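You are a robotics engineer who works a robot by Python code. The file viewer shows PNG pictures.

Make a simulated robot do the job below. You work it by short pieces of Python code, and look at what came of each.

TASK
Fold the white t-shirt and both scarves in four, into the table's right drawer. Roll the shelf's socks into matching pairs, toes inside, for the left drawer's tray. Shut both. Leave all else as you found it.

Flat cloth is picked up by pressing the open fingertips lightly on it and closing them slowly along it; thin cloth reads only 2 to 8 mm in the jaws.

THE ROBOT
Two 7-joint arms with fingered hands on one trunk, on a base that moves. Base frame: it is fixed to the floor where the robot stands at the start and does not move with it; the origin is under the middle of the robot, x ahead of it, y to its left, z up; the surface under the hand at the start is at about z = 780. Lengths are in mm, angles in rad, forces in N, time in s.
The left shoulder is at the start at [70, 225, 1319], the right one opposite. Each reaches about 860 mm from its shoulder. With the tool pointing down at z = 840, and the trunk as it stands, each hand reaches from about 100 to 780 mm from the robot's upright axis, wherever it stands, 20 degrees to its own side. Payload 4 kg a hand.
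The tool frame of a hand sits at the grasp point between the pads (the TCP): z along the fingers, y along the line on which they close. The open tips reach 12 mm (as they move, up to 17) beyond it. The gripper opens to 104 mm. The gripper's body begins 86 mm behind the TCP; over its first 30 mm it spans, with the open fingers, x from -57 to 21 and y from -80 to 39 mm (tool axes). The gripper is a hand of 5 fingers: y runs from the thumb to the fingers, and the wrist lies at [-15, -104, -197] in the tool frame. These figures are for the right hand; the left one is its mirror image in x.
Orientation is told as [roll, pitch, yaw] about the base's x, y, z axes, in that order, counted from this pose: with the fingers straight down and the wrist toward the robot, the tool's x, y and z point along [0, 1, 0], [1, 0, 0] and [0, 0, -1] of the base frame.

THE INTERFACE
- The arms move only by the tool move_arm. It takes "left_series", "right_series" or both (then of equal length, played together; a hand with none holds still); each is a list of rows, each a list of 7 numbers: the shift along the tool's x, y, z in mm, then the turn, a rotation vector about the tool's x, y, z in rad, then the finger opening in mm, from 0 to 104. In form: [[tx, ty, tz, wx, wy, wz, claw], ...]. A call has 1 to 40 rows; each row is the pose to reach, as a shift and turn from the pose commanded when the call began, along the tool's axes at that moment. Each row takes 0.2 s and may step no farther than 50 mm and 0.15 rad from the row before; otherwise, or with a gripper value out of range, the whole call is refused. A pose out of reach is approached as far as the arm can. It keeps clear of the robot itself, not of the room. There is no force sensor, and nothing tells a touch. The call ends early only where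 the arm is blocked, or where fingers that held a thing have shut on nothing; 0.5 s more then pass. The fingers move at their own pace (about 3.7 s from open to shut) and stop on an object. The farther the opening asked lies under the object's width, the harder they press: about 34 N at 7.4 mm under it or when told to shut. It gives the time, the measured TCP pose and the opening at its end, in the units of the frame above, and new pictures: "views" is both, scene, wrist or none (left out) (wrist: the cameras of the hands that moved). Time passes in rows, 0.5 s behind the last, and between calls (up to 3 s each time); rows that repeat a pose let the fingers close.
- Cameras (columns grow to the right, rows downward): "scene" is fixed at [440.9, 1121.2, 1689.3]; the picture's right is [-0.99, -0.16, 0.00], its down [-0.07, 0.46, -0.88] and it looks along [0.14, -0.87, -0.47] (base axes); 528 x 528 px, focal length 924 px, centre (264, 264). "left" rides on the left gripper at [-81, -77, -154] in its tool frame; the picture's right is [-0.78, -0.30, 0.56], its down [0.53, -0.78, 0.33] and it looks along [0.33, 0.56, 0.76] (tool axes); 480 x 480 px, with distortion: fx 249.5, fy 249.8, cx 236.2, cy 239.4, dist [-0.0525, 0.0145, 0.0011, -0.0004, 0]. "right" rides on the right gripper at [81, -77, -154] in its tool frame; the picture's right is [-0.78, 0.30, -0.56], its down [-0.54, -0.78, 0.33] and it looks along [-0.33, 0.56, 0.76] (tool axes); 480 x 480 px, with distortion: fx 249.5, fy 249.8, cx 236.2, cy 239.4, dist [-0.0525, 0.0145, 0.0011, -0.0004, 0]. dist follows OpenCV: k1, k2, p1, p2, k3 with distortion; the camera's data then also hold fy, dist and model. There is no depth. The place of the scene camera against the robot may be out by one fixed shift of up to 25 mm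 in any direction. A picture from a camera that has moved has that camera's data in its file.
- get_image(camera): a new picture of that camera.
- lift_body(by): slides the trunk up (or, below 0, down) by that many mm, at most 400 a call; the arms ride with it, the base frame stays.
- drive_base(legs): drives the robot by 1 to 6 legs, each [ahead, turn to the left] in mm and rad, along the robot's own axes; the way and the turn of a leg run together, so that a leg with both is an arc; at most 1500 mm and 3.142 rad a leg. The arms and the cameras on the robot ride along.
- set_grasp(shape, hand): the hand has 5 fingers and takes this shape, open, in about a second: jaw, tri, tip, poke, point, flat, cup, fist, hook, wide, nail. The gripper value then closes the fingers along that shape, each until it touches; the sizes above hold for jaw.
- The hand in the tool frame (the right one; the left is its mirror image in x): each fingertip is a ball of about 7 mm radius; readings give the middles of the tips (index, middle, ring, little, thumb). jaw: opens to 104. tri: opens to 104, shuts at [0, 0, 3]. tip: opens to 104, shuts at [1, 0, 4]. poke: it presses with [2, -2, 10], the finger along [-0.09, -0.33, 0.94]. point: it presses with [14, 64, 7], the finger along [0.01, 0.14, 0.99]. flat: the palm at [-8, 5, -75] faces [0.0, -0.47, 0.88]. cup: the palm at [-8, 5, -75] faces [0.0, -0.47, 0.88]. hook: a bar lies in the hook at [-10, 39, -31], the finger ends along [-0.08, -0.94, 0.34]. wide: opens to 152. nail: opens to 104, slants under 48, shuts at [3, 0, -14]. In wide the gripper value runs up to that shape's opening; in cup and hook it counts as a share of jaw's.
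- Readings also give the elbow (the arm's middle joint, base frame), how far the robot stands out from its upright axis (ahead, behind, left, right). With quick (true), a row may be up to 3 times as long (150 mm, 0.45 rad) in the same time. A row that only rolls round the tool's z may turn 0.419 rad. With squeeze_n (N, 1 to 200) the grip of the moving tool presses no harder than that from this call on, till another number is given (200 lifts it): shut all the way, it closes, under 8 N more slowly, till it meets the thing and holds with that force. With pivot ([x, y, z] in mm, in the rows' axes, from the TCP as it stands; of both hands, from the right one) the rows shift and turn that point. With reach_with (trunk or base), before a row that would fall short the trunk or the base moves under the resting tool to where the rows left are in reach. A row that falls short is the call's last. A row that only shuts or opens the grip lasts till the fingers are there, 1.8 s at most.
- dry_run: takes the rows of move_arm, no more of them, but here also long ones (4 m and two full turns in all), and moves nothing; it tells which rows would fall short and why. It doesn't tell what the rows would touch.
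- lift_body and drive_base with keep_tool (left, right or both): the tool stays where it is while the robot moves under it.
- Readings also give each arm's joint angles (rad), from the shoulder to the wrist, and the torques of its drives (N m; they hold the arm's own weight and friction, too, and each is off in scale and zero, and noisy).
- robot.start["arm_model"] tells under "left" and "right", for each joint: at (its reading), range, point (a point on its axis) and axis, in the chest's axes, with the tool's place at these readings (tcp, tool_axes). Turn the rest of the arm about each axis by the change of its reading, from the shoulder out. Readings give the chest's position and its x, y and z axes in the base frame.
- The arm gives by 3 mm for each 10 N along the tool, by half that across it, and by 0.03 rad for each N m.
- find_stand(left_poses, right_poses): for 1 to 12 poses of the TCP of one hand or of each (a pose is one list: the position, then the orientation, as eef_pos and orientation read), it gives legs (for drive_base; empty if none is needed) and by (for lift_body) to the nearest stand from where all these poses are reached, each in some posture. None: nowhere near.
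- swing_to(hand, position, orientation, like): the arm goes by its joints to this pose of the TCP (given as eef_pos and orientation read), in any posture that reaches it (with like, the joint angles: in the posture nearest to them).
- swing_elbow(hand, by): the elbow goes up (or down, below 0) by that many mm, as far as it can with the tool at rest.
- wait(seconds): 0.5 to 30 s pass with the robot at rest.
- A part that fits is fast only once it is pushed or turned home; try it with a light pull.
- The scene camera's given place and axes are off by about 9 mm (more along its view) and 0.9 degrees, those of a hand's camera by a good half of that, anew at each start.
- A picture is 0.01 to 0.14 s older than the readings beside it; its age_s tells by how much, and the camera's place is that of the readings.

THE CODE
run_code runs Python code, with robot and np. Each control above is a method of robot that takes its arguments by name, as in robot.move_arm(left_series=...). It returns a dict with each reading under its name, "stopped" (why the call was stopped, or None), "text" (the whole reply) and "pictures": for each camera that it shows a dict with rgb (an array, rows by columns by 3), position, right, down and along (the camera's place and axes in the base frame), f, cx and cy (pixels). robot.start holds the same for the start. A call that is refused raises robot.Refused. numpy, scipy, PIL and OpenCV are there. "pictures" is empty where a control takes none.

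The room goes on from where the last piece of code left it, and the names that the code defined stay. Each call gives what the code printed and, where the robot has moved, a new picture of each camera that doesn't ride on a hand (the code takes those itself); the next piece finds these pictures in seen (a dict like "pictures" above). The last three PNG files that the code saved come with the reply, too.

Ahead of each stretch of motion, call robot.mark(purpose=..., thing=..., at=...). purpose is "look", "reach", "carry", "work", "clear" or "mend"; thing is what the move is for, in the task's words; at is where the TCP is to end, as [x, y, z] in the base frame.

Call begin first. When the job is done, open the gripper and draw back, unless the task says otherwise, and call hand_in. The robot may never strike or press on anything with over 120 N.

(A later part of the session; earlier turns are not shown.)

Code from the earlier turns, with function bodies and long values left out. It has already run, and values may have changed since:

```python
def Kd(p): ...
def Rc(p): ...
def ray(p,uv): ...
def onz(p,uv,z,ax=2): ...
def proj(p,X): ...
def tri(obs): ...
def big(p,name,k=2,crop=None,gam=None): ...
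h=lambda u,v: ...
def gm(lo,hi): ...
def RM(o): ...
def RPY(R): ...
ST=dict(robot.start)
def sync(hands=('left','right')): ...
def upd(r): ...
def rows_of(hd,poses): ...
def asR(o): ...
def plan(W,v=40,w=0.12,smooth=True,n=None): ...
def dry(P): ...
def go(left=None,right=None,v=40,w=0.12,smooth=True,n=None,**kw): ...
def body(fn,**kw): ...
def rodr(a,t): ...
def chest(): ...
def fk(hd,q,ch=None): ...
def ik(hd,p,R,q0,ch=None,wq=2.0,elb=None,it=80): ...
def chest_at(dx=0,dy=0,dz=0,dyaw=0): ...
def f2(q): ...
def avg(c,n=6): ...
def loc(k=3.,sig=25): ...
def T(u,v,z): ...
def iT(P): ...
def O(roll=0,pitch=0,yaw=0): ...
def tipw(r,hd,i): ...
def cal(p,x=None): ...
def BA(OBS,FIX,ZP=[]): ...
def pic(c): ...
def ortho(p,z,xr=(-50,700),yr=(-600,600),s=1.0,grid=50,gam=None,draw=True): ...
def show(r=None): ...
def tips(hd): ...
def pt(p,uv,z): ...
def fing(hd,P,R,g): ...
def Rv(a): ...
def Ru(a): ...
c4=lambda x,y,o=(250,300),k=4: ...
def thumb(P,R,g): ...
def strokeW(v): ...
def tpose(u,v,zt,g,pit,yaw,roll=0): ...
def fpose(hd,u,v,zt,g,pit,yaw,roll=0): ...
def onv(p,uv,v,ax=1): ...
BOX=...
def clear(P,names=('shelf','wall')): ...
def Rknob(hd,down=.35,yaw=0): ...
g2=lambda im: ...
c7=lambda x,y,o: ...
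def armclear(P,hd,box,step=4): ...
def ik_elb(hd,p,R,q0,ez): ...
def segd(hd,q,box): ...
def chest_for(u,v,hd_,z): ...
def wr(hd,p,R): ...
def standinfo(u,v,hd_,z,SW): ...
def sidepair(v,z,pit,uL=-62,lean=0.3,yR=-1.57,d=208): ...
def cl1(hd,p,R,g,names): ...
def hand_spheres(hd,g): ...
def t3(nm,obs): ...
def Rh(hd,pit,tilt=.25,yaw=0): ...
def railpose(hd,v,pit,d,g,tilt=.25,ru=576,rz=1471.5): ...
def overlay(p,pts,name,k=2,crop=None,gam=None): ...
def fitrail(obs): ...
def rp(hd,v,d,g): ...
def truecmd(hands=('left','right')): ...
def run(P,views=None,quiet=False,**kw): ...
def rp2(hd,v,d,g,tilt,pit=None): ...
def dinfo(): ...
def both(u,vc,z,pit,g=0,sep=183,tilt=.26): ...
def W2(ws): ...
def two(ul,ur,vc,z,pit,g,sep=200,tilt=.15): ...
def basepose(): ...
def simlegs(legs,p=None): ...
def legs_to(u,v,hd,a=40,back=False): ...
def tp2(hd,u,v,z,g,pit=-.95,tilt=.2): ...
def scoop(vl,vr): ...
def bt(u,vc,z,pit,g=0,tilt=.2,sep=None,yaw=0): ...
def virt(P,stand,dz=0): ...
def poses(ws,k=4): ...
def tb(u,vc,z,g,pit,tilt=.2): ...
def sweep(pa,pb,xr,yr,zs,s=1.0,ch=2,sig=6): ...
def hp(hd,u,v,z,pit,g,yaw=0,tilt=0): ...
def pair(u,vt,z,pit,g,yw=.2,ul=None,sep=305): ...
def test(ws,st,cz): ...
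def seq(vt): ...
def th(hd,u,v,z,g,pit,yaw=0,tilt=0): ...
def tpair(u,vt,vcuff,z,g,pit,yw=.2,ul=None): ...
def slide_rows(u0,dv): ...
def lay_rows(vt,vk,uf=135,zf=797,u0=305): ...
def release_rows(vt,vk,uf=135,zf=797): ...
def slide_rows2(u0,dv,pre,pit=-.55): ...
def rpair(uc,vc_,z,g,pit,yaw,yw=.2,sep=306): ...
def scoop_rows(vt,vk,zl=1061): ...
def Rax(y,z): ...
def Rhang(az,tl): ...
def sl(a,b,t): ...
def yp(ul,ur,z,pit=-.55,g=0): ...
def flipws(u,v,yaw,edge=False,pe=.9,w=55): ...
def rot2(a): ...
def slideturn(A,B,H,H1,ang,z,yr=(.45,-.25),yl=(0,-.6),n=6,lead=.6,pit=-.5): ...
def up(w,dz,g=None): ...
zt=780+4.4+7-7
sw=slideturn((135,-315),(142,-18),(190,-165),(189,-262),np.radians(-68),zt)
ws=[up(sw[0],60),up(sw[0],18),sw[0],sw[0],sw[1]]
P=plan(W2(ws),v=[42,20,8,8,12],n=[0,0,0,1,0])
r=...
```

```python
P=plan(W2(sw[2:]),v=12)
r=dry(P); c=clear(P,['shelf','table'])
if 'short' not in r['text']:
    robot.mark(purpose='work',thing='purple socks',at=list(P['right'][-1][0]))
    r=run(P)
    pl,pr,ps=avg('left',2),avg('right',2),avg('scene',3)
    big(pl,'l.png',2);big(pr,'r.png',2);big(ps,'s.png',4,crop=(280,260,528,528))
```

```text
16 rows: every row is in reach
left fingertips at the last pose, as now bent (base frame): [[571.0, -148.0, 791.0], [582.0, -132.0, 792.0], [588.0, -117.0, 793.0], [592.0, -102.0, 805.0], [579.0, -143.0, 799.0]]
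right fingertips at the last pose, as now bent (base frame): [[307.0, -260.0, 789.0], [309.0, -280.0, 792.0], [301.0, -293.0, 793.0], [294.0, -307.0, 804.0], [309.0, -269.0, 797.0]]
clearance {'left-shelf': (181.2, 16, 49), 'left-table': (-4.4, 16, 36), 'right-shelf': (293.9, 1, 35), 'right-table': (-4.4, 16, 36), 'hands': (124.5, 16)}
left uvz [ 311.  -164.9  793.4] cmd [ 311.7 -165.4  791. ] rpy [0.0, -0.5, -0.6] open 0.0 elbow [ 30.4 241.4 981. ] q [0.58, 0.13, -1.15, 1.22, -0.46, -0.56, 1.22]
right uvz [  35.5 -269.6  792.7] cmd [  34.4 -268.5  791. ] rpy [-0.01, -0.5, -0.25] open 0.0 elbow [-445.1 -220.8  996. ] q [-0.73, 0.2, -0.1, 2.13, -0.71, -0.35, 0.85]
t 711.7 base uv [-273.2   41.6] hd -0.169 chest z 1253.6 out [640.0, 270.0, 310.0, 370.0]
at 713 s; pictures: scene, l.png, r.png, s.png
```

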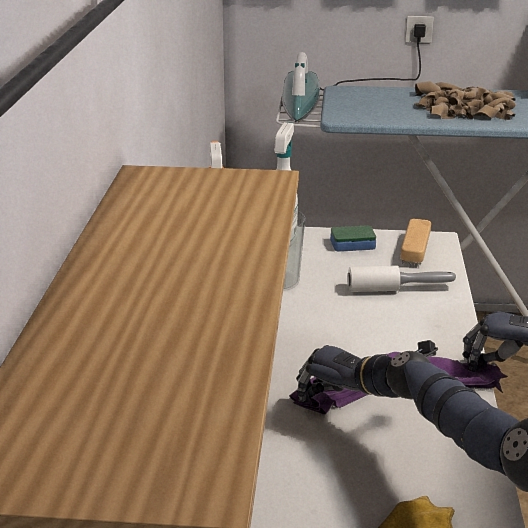

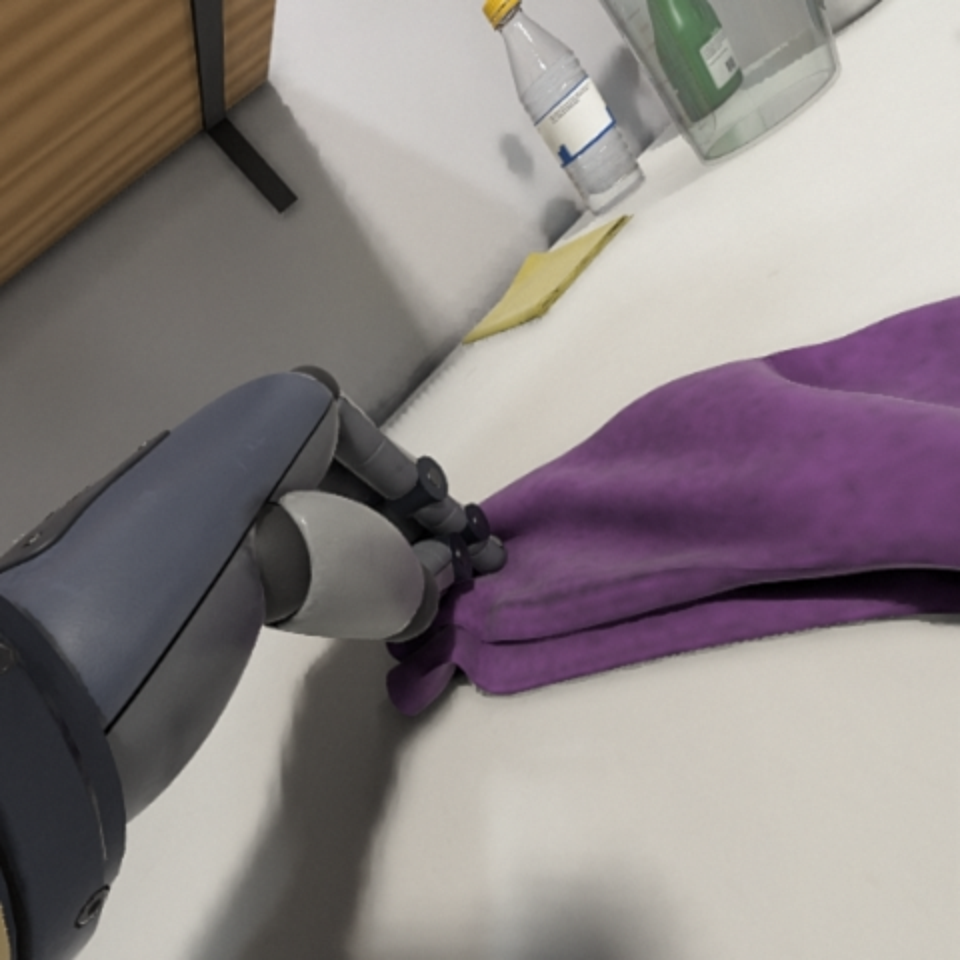

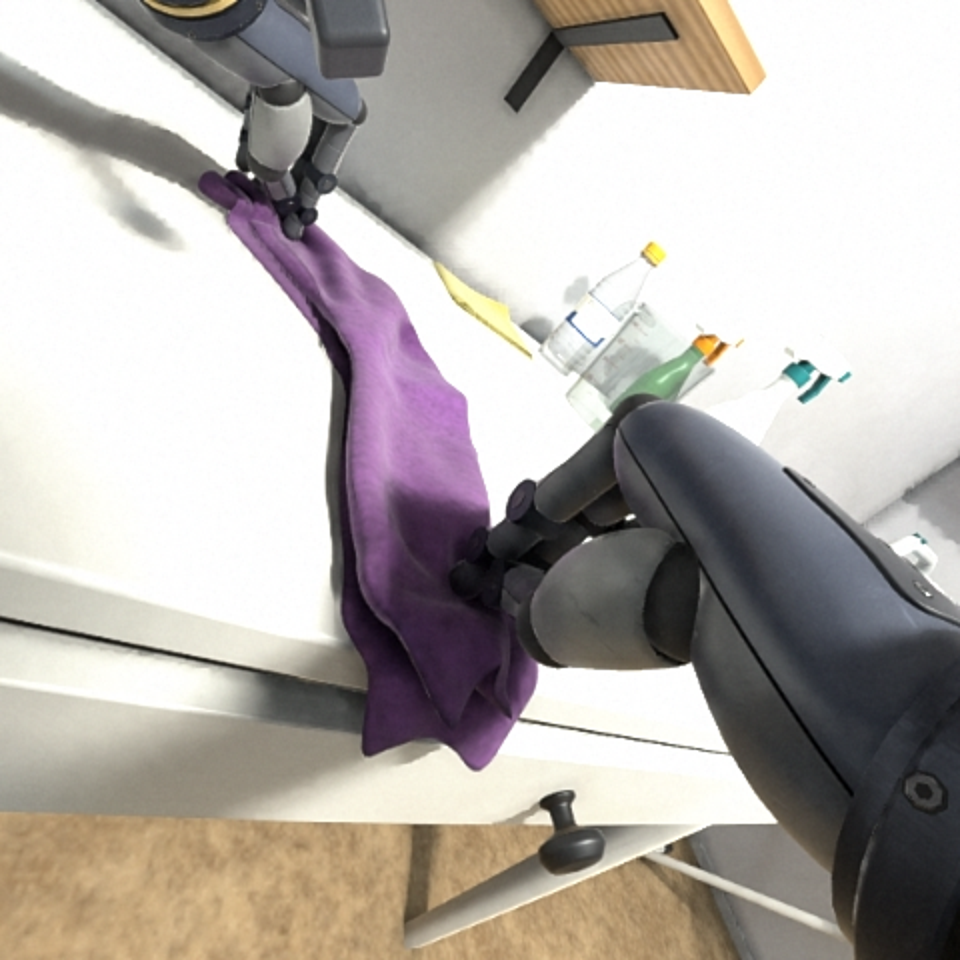

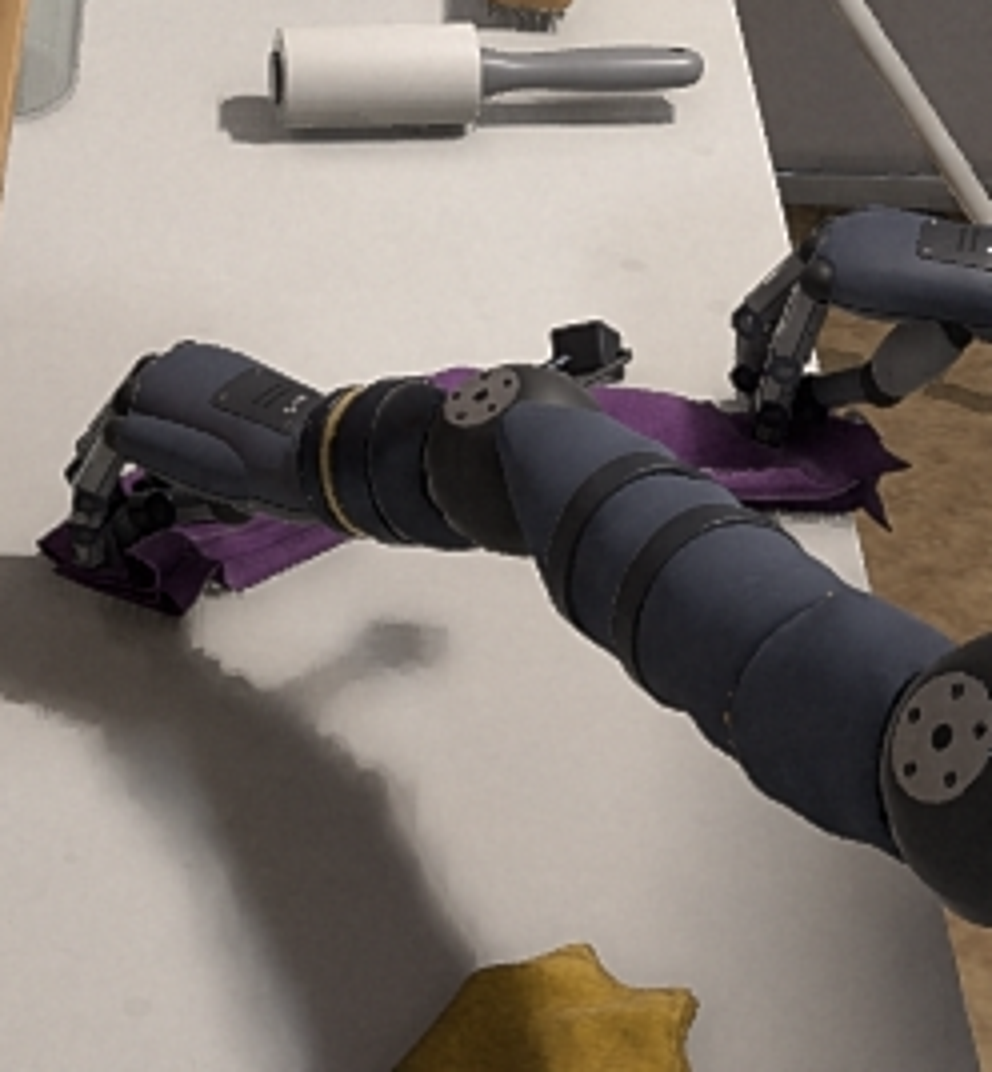

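```python
def c4(x,y,o=(280,260),k=4): return ((x/k+o[0])*2,(y/k+o[1])*2)
t3('lower inner',[(pr,(367,755)),(ps,c4(888,528))])
t3('upper inner',[(pr,(455,725)),(ps,c4(912,465))])
for q in[(478,770),(513,718),(537,680)]:
    print([pt(pr,h(*q),z).round() for z in(765,775,785)])
ortho(pr,784,xr=(-60,400),yr=(-400,-50),s=2,gam=lambda a:(255*(a/255.)**.8).astype(np.uint8)).save('a.png')
```

```text
lower inner [ -16.  -244.2  756.4] [0.3, 0.3]
upper inner [ -22.4 -249.2  789.2] [1.9, 1.9]
[array([ -21., -281.,  765.]), array([ -26., -271.,  775.]), array([ -30., -261.,  785.])]
[array([  -0., -305.,  765.]), array([  -7., -293.,  775.]), array([ -13., -281.,  785.])]
[array([  19., -327.,  765.]), array([  12., -313.,  775.]), array([   4., -300.,  785.])]
at 713 s; pictures: a.png
```

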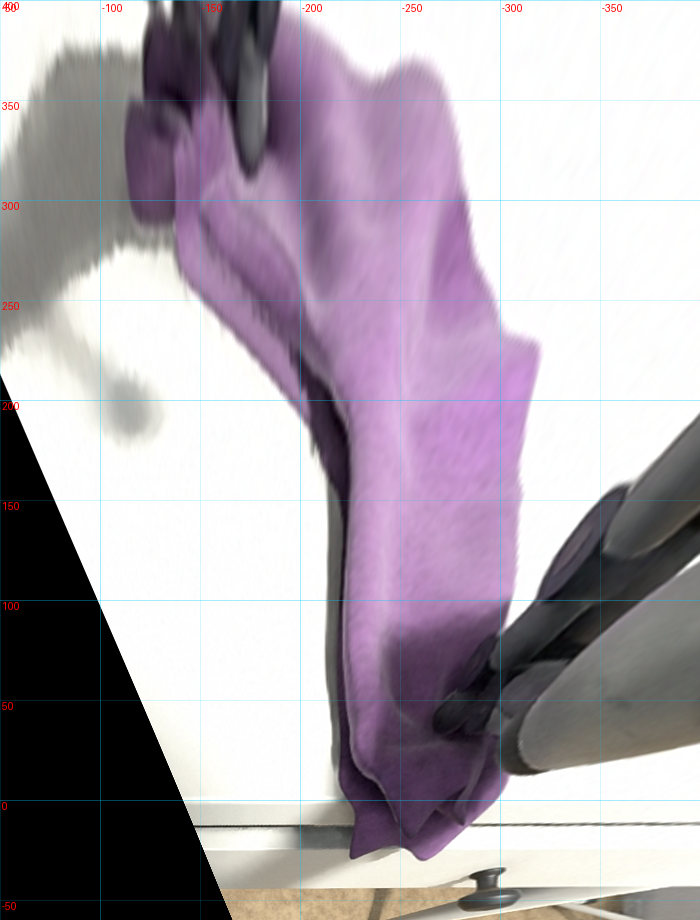

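```python
LV=hp('left',120,30,830,-.4,0,-1.0)
w1={'right':th('right',20,-268,zt,0,-.5,-.25),'left':th('left',300,-162,zt,0,-.5,-.95)}
ws=[w1,w1,up(w1,25),{'right':th('right',-50,-266,812,45,-.8,-.1),'left':hp('left',215,-70,850,-.45,0,-.97)},{'right':th('right',-62,-264,755,66,-.95,0),'left':LV}]
P=plan(W2(ws),v=[6,8,10,22,20],w=.1,n=[0,1,0,0,0])
r=dry(P); c=clear(P,['shelf','table'])
if 'short' not in r['text']:
    robot.mark(purpose='reach',thing='purple socks',at=list(P['right'][-1][0]))
    r=run(P)
    pl,pr,ps=avg('left',3),avg('right',3),avg('scene',3)
    big(pl,'l.png',2);big(pr,'r.png',2);big(ps,'s.png',4,crop=(280,260,528,528))
```

```text
21 rows: every row is in reach
left fingertips at the last pose, as now bent (base frame): [[363.0, 34.0, 829.0], [379.0, 45.0, 829.0], [390.0, 56.0, 831.0], [401.0, 68.0, 843.0], [372.0, 36.0, 836.0]]
right fingertips at the last pose, as now bent (base frame): [[231.0, -261.0, 789.0], [236.0, -280.0, 794.0], [232.0, -295.0, 792.0], [225.0, -310.0, 801.0], [232.0, -270.0, 798.0]]
clearance {'left-shelf': (143.0, 10, 49), 'left-table': (-4.4, 4, 36), 'right-shelf': (368.9, 7, 8), 'right-table': (-4.4, 4, 36), 'hands': (136.3, 1)}
left uvz [119.5  30.5 832. ] cmd [120.  30. 830.] rpy [0.0, -0.4, -1.01] open 0.9 elbow [ -14.8  490.5 1075. ] q [0.5, 0.97, -1.42, 2.1, -0.34, -0.42, 1.18]
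right uvz [ -41.8 -264.3  791.3] cmd [ -41.  -264.   790.1] rpy [-0.0, -0.95, 0.01] open 68.0 elbow [-469.1 -140.9 1021. ] q [-0.86, -0.05, 0.27, 1.79, -0.55, 0.79, 0.57]
t 720.3 base uv [-273.2   41.6] hd -0.170 chest z 1253.7 out [430.0, 270.0, 530.0, 370.0]
at 720 s; pictures: scene, l.png, r.png, s.png
```

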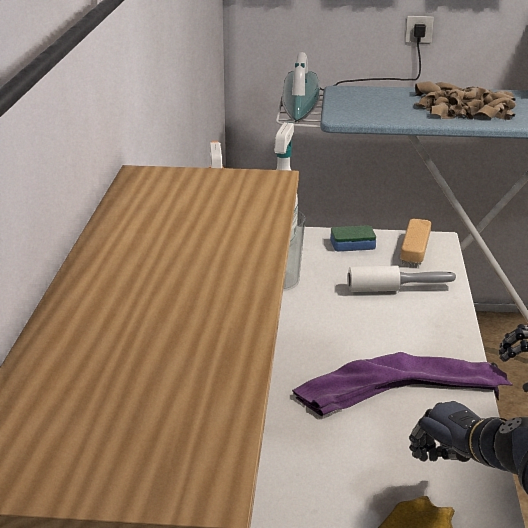

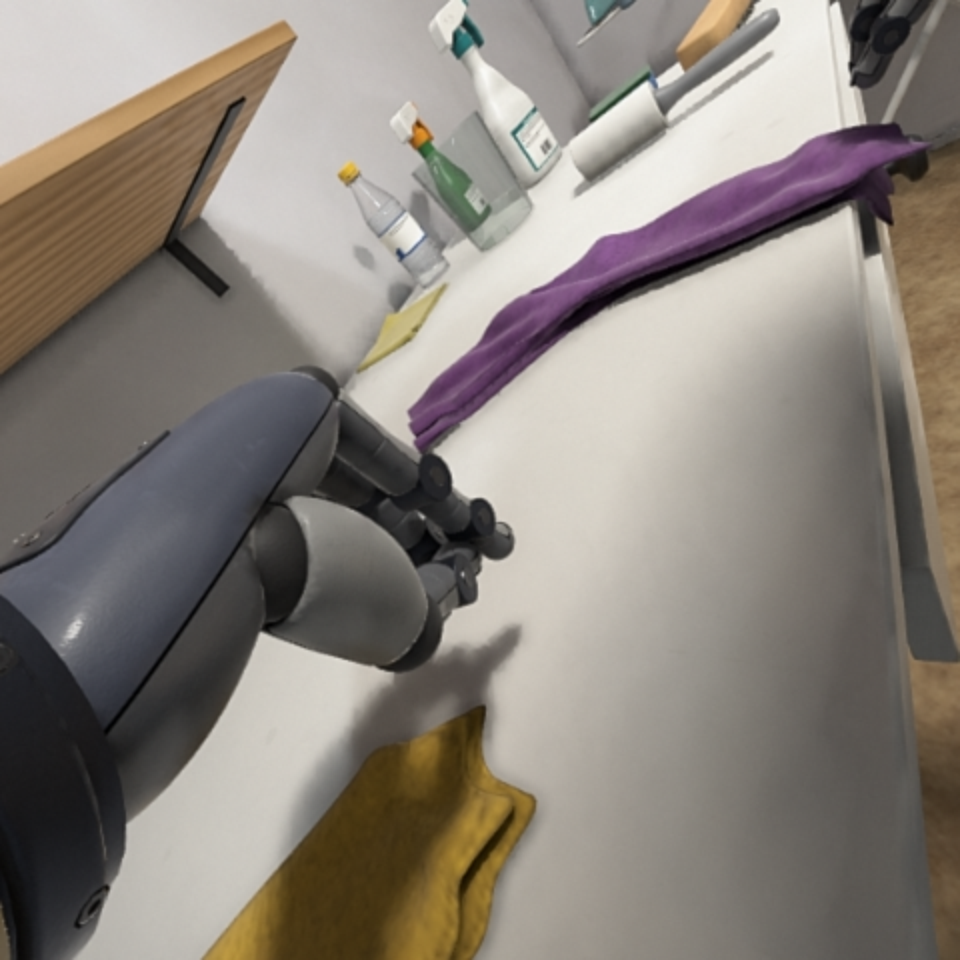

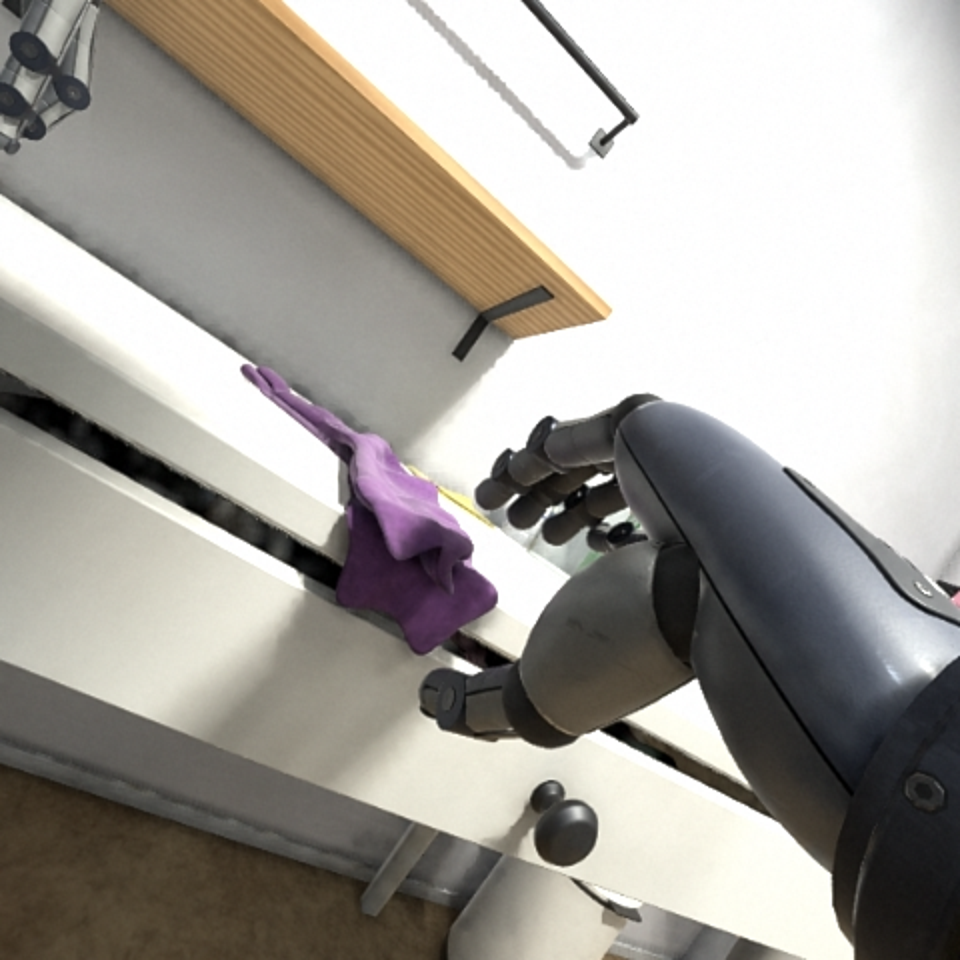

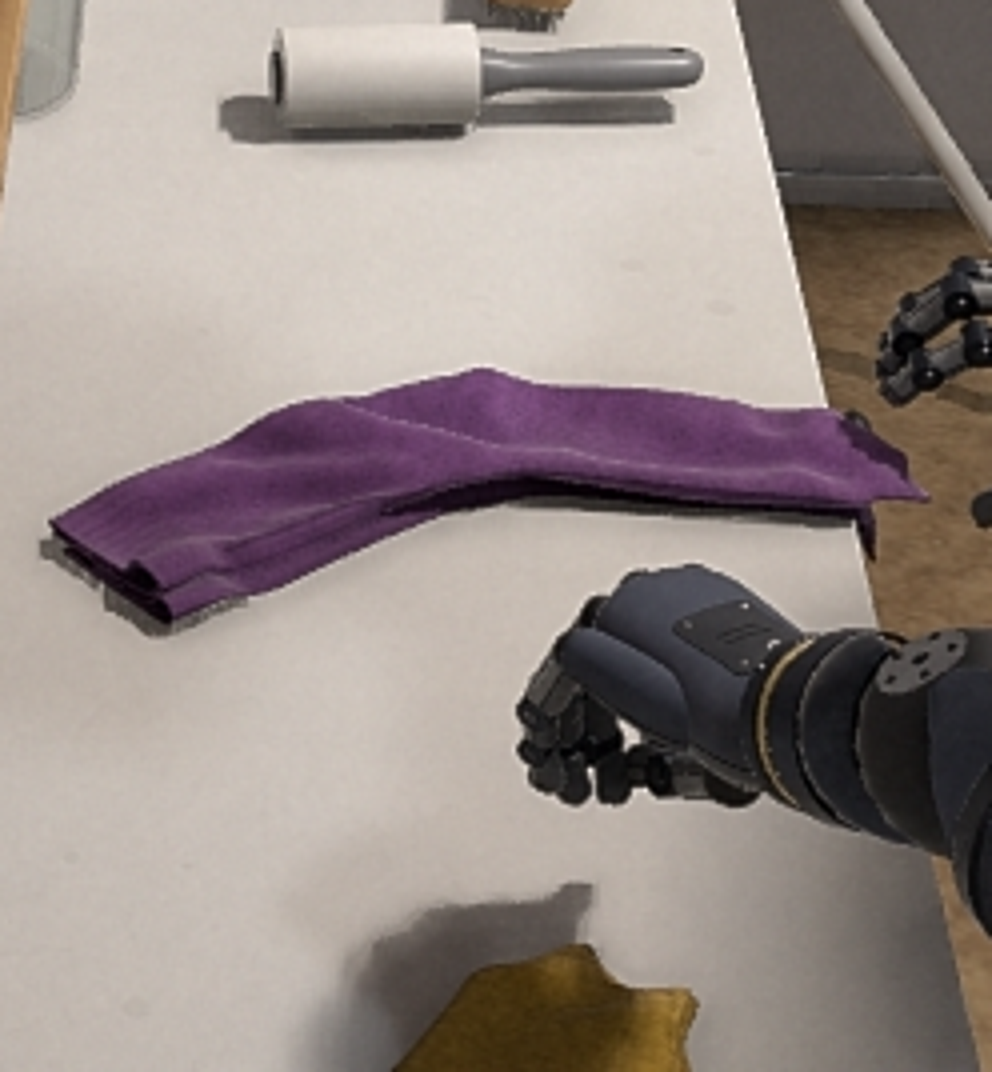

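```python
t3('lower inner',[(pr,(338,598)),(pl,(890,224)),(ps,c4(875,558))])
t3('upper inner',[(pr,(452,593)),(pl,(930,146)),(ps,c4(928,497))])
print([onv(pr,h(420,654),u_,0).round() for u_ in(-5,-10,-15,-20)])
print([onv(pr,h(400,620),u_,0).round() for u_ in(-5,-10,-15,-20)])
print([onv(pr,h(497,598),u_,0).round() for u_ in(-5,-10,-15,-20)])
big(pl,'l.png',8,crop=(380,20,480,130))
ortho(ps,785,xr=(-60,400),yr=(-400,-50),s=2).save('a.png')
```

```text
lower inner [  -9.8 -232.9  749.1] [1.6, 1.1, 0.6]
upper inner [ -33.3 -258.6  772.7] [10.9, 4.0, 6.9]
[array([  -5., -282.,  744.]), array([ -10., -279.,  746.]), array([ -15., -277.,  748.]), array([ -20., -274.,  749.])]
[array([  -5., -264.,  753.]), array([ -10., -262.,  755.]), array([ -15., -260.,  757.]), array([ -20., -258.,  758.])]
[array([  -5., -298.,  784.]), array([ -10., -295.,  785.]), array([ -15., -292.,  786.]), array([ -20., -289.,  787.])]
at 720 s; pictures: l.png, a.png
```

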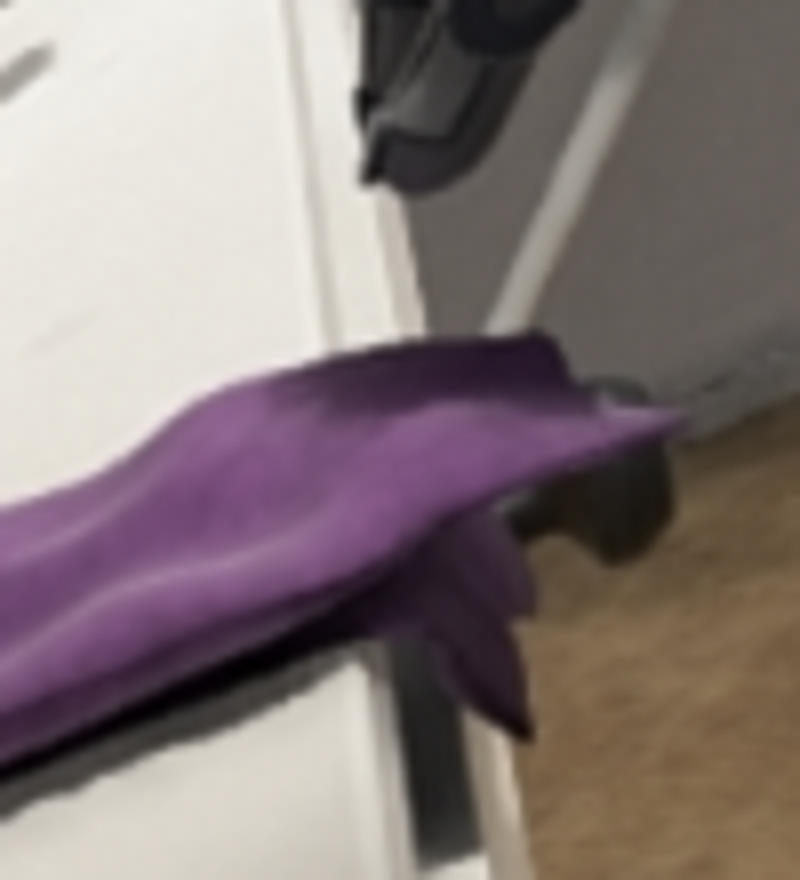

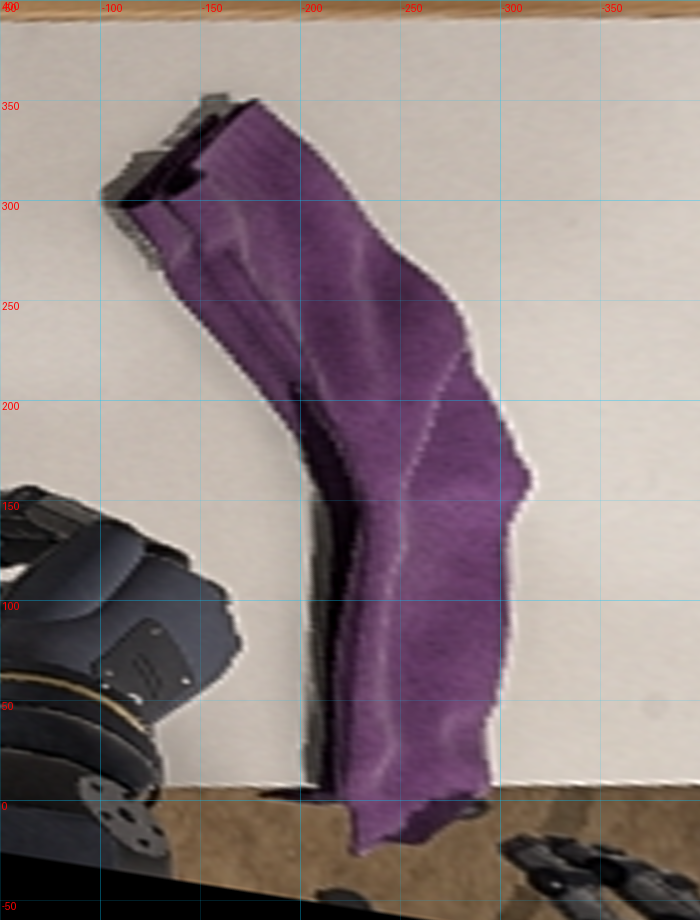

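```python
def R1(ws,v,w=.12,n=None): return plan({'right':ws},v=v,w=w,n=n)
def tr(u,v,z,g,pit,yaw=0): return th('right',u,v,z,g,pit,yaw)
def look(crop=(360,300,528,440),lc=(300,0,480,180),rc=(110,160,370,400),n=3):
    global pl,pr,ps
    pl,pr,ps=avg('left',n),avg('right',n),avg('scene',n)
    g=lambda a:(255*(a/255.)**.75).astype(np.uint8)
    big(pl,'l.png',5,crop=lc,gam=g);big(pr,'r.png',3.5,crop=rc);big(ps,'s.png',6,crop=crop,gam=g)
V=-263
ws=[tr(-45,V,735,76,-.95),tr(-8,V,734,78,-.95),tr(-9,V,745,72,-.95),tr(-16,V,762,56,-.95),tr(-10,V,776,38,-.95),tr(-6,V,788,18,-.95),tr(-4,V,790,0,-.95),tr(-4,V,790,0,-.95)]
P=R1(ws,[12,11,7,7,6,6,5,5],n=[0,0,2,3,4,4,4,2])
r=dry(P); BOX['drawerR']=((4,-745,660),(400,-25,750)); BOX['knobR2']=((-28,-410,690),(4,-374,724)); c=clear(P,['table','drawerR','knobR2'])
if 'short' not in r['text']:
    robot.mark(purpose='reach',thing='purple socks',at=list(P['right'][-1][0]))
    r=run(P,squeeze_n=30); look()
```

```text
25 rows: every row is in reach
right fingertips at the last pose, as now bent (base frame): [[295.0, -255.0, 829.0], [296.0, -272.0, 830.0], [294.0, -289.0, 832.0], [286.0, -303.0, 840.0], [248.0, -264.0, 766.0]]
clearance {'right-table': (-0.5, 17, 36), 'right-drawerR': (3.2, 6, 36), 'right-knobR2': (101.6, 6, 39)}
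left uvz [119.5  30.4 832. ] cmd [120.  30. 830.] rpy [0.0, -0.4, -1.01] open 1.3 elbow [ -14.8  490.5 1075. ] q [0.5, 0.97, -1.43, 2.1, -0.34, -0.42, 1.18]
right uvz [  -2.7 -263.   799.6] cmd [  -2.1 -263.   798.3] rpy [-0.01, -0.95, 0.01] open 5.7 elbow [-463.  -179.4 1010. ] q [-0.81, 0.07, 0.14, 1.83, -0.37, 0.63, 0.44]
t 726.6 base uv [-273.2   41.6] hd -0.170 chest z 1253.6 out [430.0, 270.0, 530.0, 360.0]
at 727 s; pictures: scene, l.png, r.png, s.png
```

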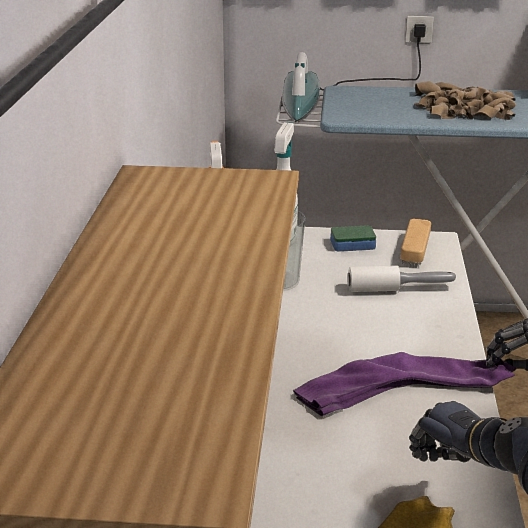

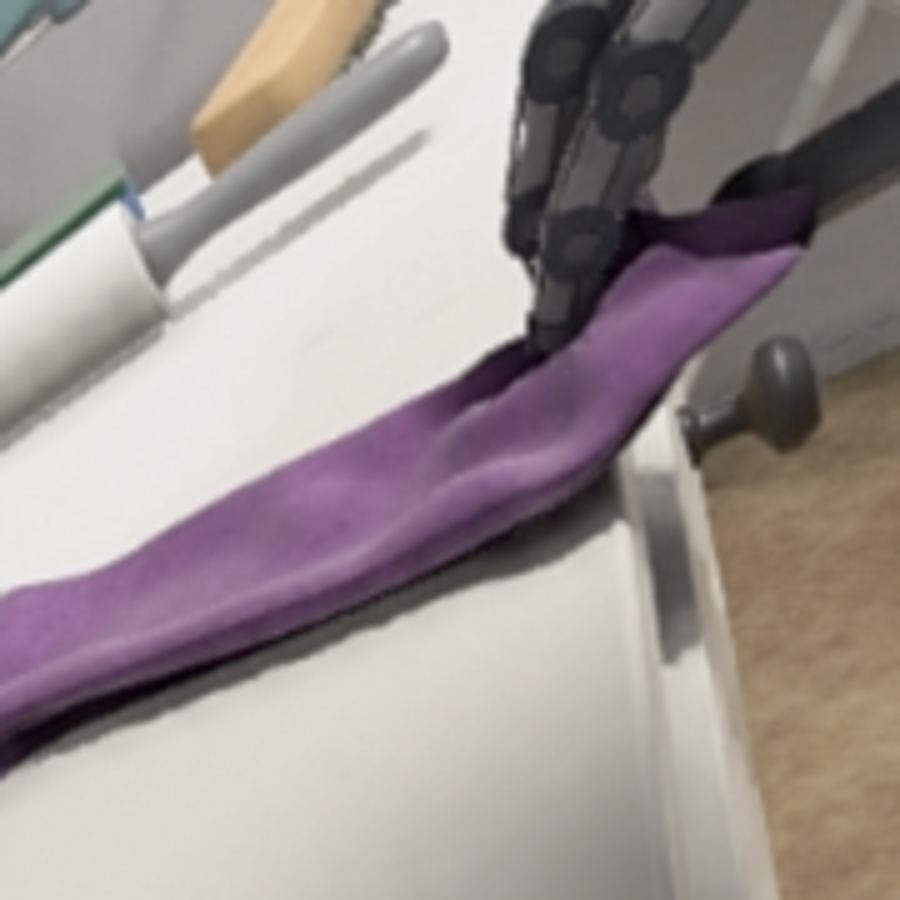

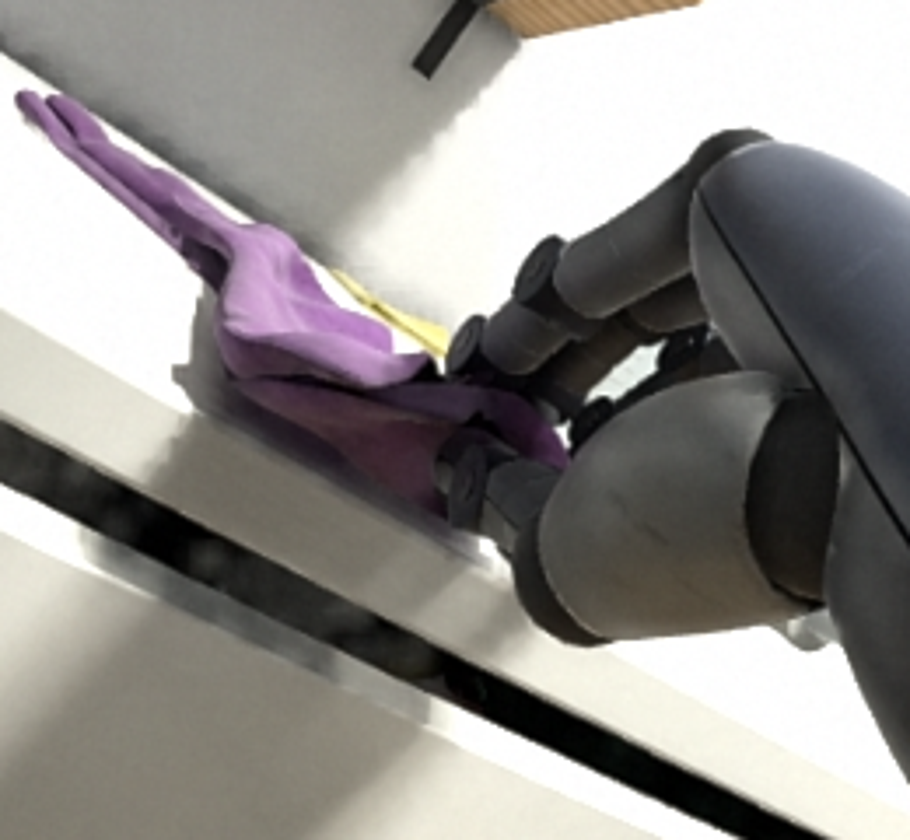

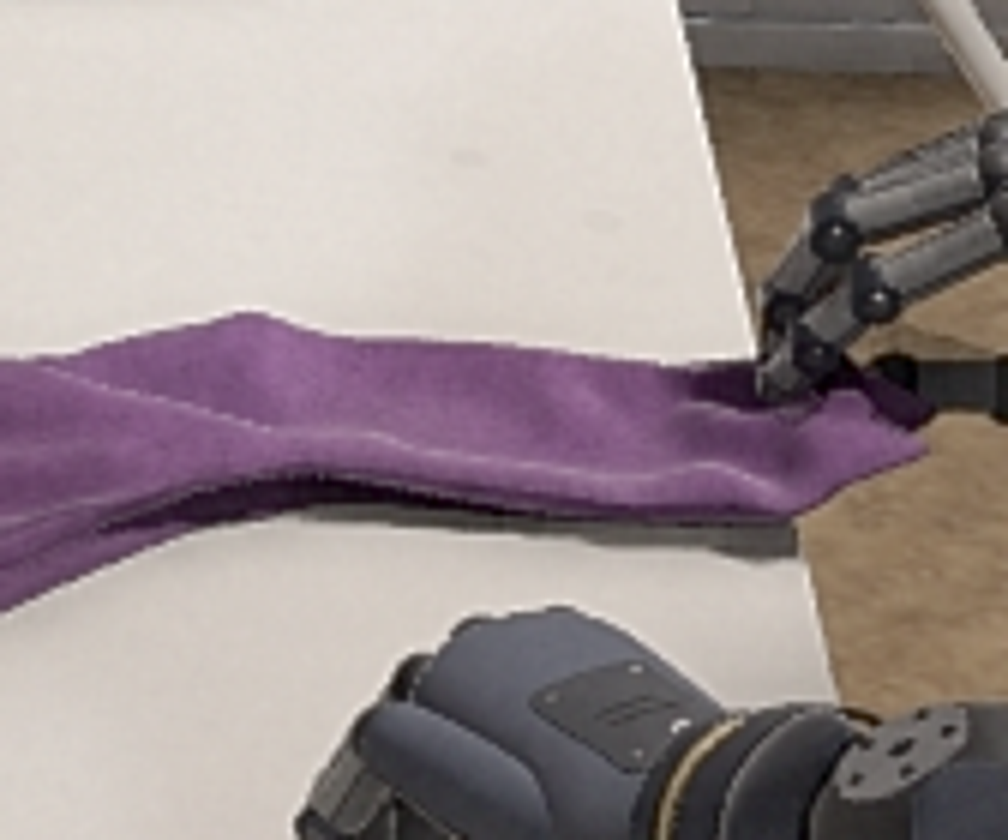

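```python
def fr(u,v,z,g,pit,yaw=0):
    R=Rh('right',pit,0,yaw); return (fing('right',T(u,v,z),R,g),R,g)
def tp(u,v,z,g,pit,yaw=0): return (T(u,v,z),Rh('right',pit,0,yaw),g)
ws=[tp(3,V,820,0,-.5),tp(20,V,827,0,.1),tp(38,V,819,0,.6),tp(47,V,807,0,.9)]
P=R1(ws,8,w=.13)
r=dry(P); c=clear(P,['table','shelf'])
if 'short' not in r['text']:
    robot.mark(purpose='work',thing='purple socks',at=list(P['right'][-1][0]))
    r=run(P); look()
```

```text
15 rows: every row is in reach
right fingertips at the last pose, as now bent (base frame): [[321.0, -254.0, 797.0], [322.0, -271.0, 799.0], [323.0, -287.0, 804.0], [335.0, -300.0, 810.0], [319.0, -261.0, 809.0]]
clearance {'right-table': (9.6, 1, 36), 'right-shelf': (180.5, 15, 53)}
left uvz [118.9  30.2 832.1] cmd [120.  30. 830.] rpy [0.0, -0.4, -1.01] open 0.0 elbow [ -14.9  489.5 1075. ] q [0.5, 0.97, -1.42, 2.1, -0.34, -0.42, 1.18]
right uvz [  46.  -262.3  809.1] cmd [  47. -263.  807.] rpy [-0.01, 0.9, -0.0] open 4.4 elbow [-141.5 -383.4 1000. ] q [0.41, 0.58, -0.69, 1.71, 0.81, -1.92, 0.49]
t 730.2 base uv [-273.2   41.6] hd -0.170 chest z 1254.4 out [510.0, 270.0, 530.0, 500.0]
at 730 s; pictures: scene, l.png, r.png, s.png
```

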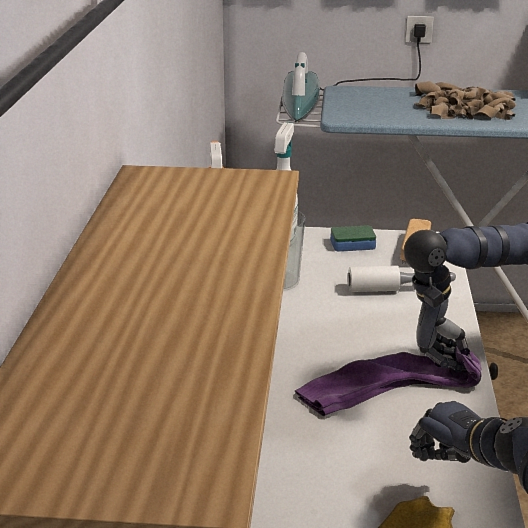

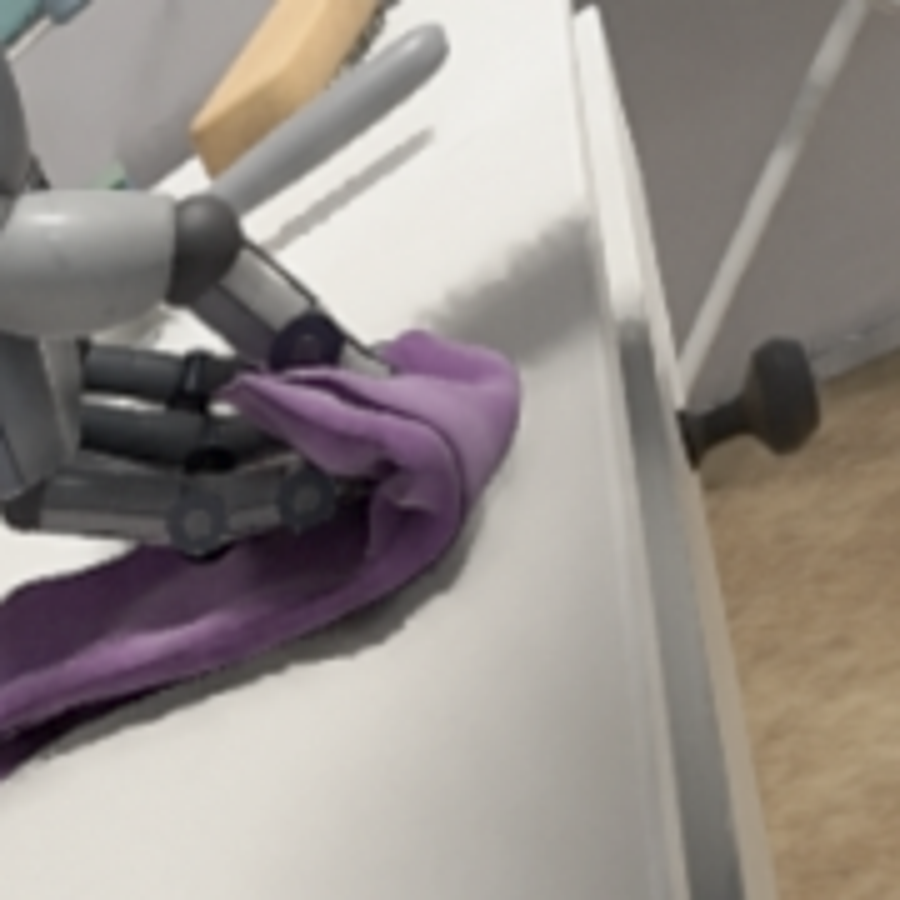

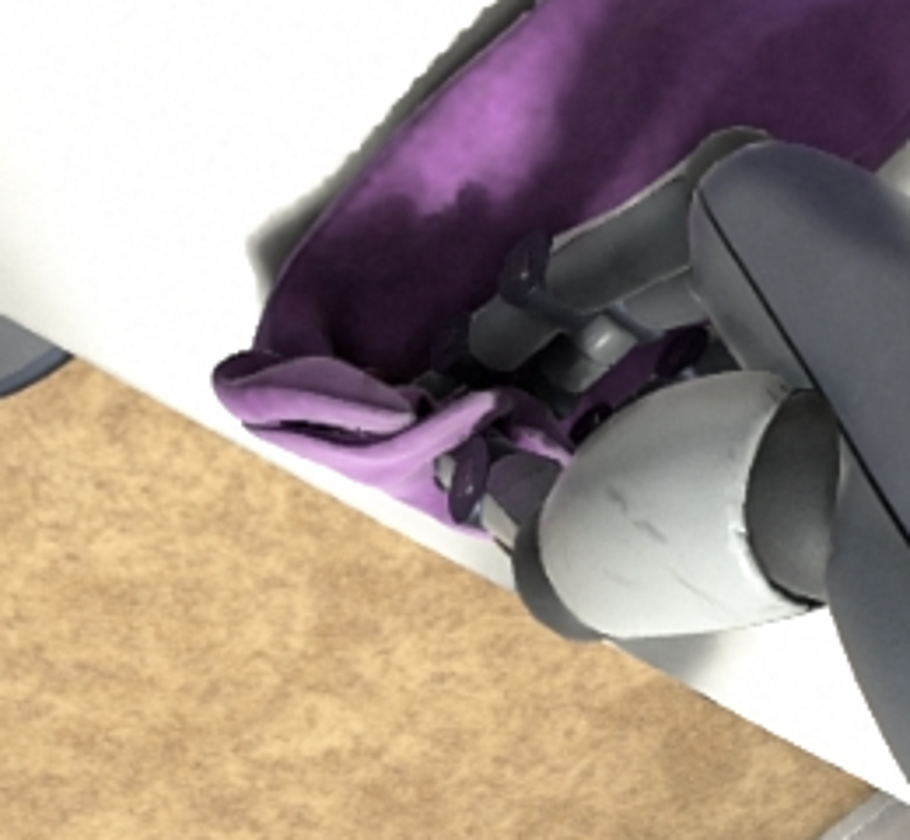

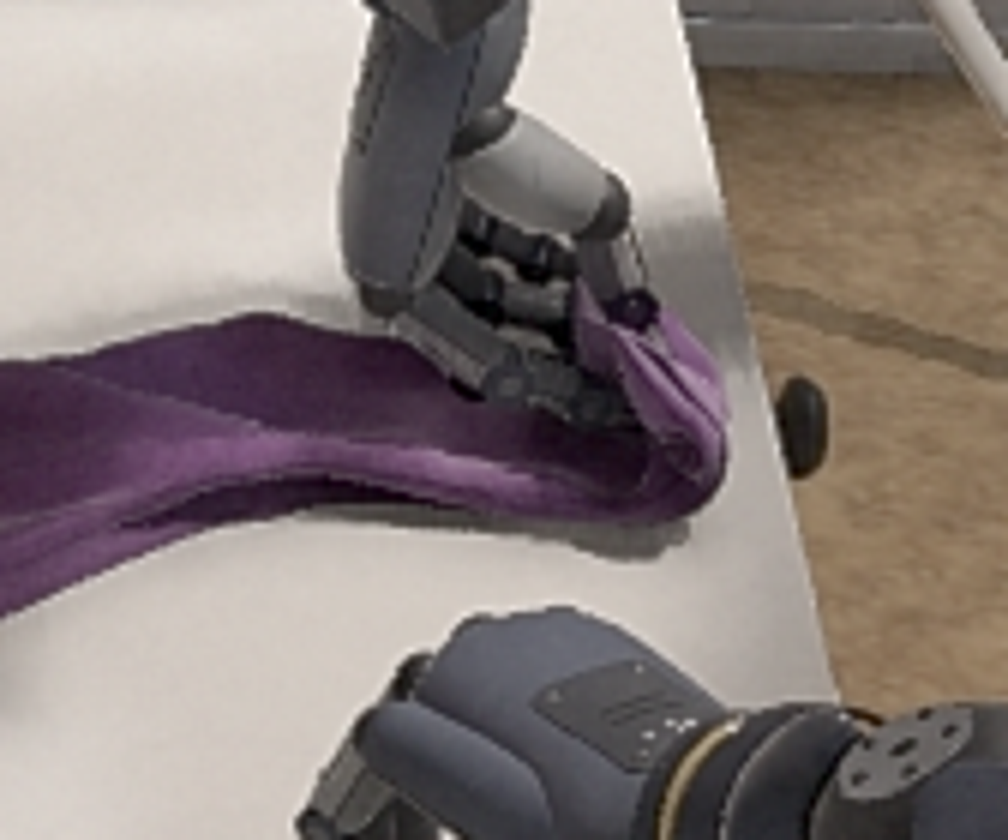

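```python
ws=[tr(43,V,816,14,.55),tr(50,V,808,32,.15),tr(53,V,791,40,-.25),tr(53,V,790,40,-.3),tr(21,V,790,40,-.35),tr(21,V,790,40,-.35),tr(20,V,825,46,-.45)]
P=R1(ws,[6,7,7,5,8,5,12],w=.11,n=[4,4,4,1,0,1,0])
r=dry(P); c=clear(P,['table','shelf'])
if 'short' not in r['text']:
    robot.mark(purpose='work',thing='purple socks',at=list(P['right'][-1][0]))
    r=run(P); look()
```

```text
22 rows: every row is in reach
right fingertips at the last pose, as now bent (base frame): [[327.0, -250.0, 843.0], [328.0, -269.0, 844.0], [324.0, -286.0, 845.0], [321.0, -301.0, 857.0], [318.0, -261.0, 844.0]]
clearance {'right-table': (1.2, 14, 36), 'right-shelf': (193.5, 1, 53)}
left uvz [119.4  30.1 831.9] cmd [120.  30. 830.] rpy [0.0, -0.4, -1.01] open 0.0 elbow [ -14.9  489.5 1075. ] q [0.51, 0.97, -1.43, 2.11, -0.34, -0.42, 1.17]
right uvz [  45.4 -263.   842.6] cmd [  46.3 -263.   841.4] rpy [0.0, -0.44, 0.0] open 45.4 elbow [-409.1 -381.  1040. ] q [-0.65, 0.72, -0.24, 2.3, -0.44, -0.55, 0.94]
t 735.9 base uv [-273.2   41.6] hd -0.170 chest z 1253.1 out [430.0, 270.0, 530.0, 540.0]
at 737 s; pictures: scene, l.png, r.png, s.png
```

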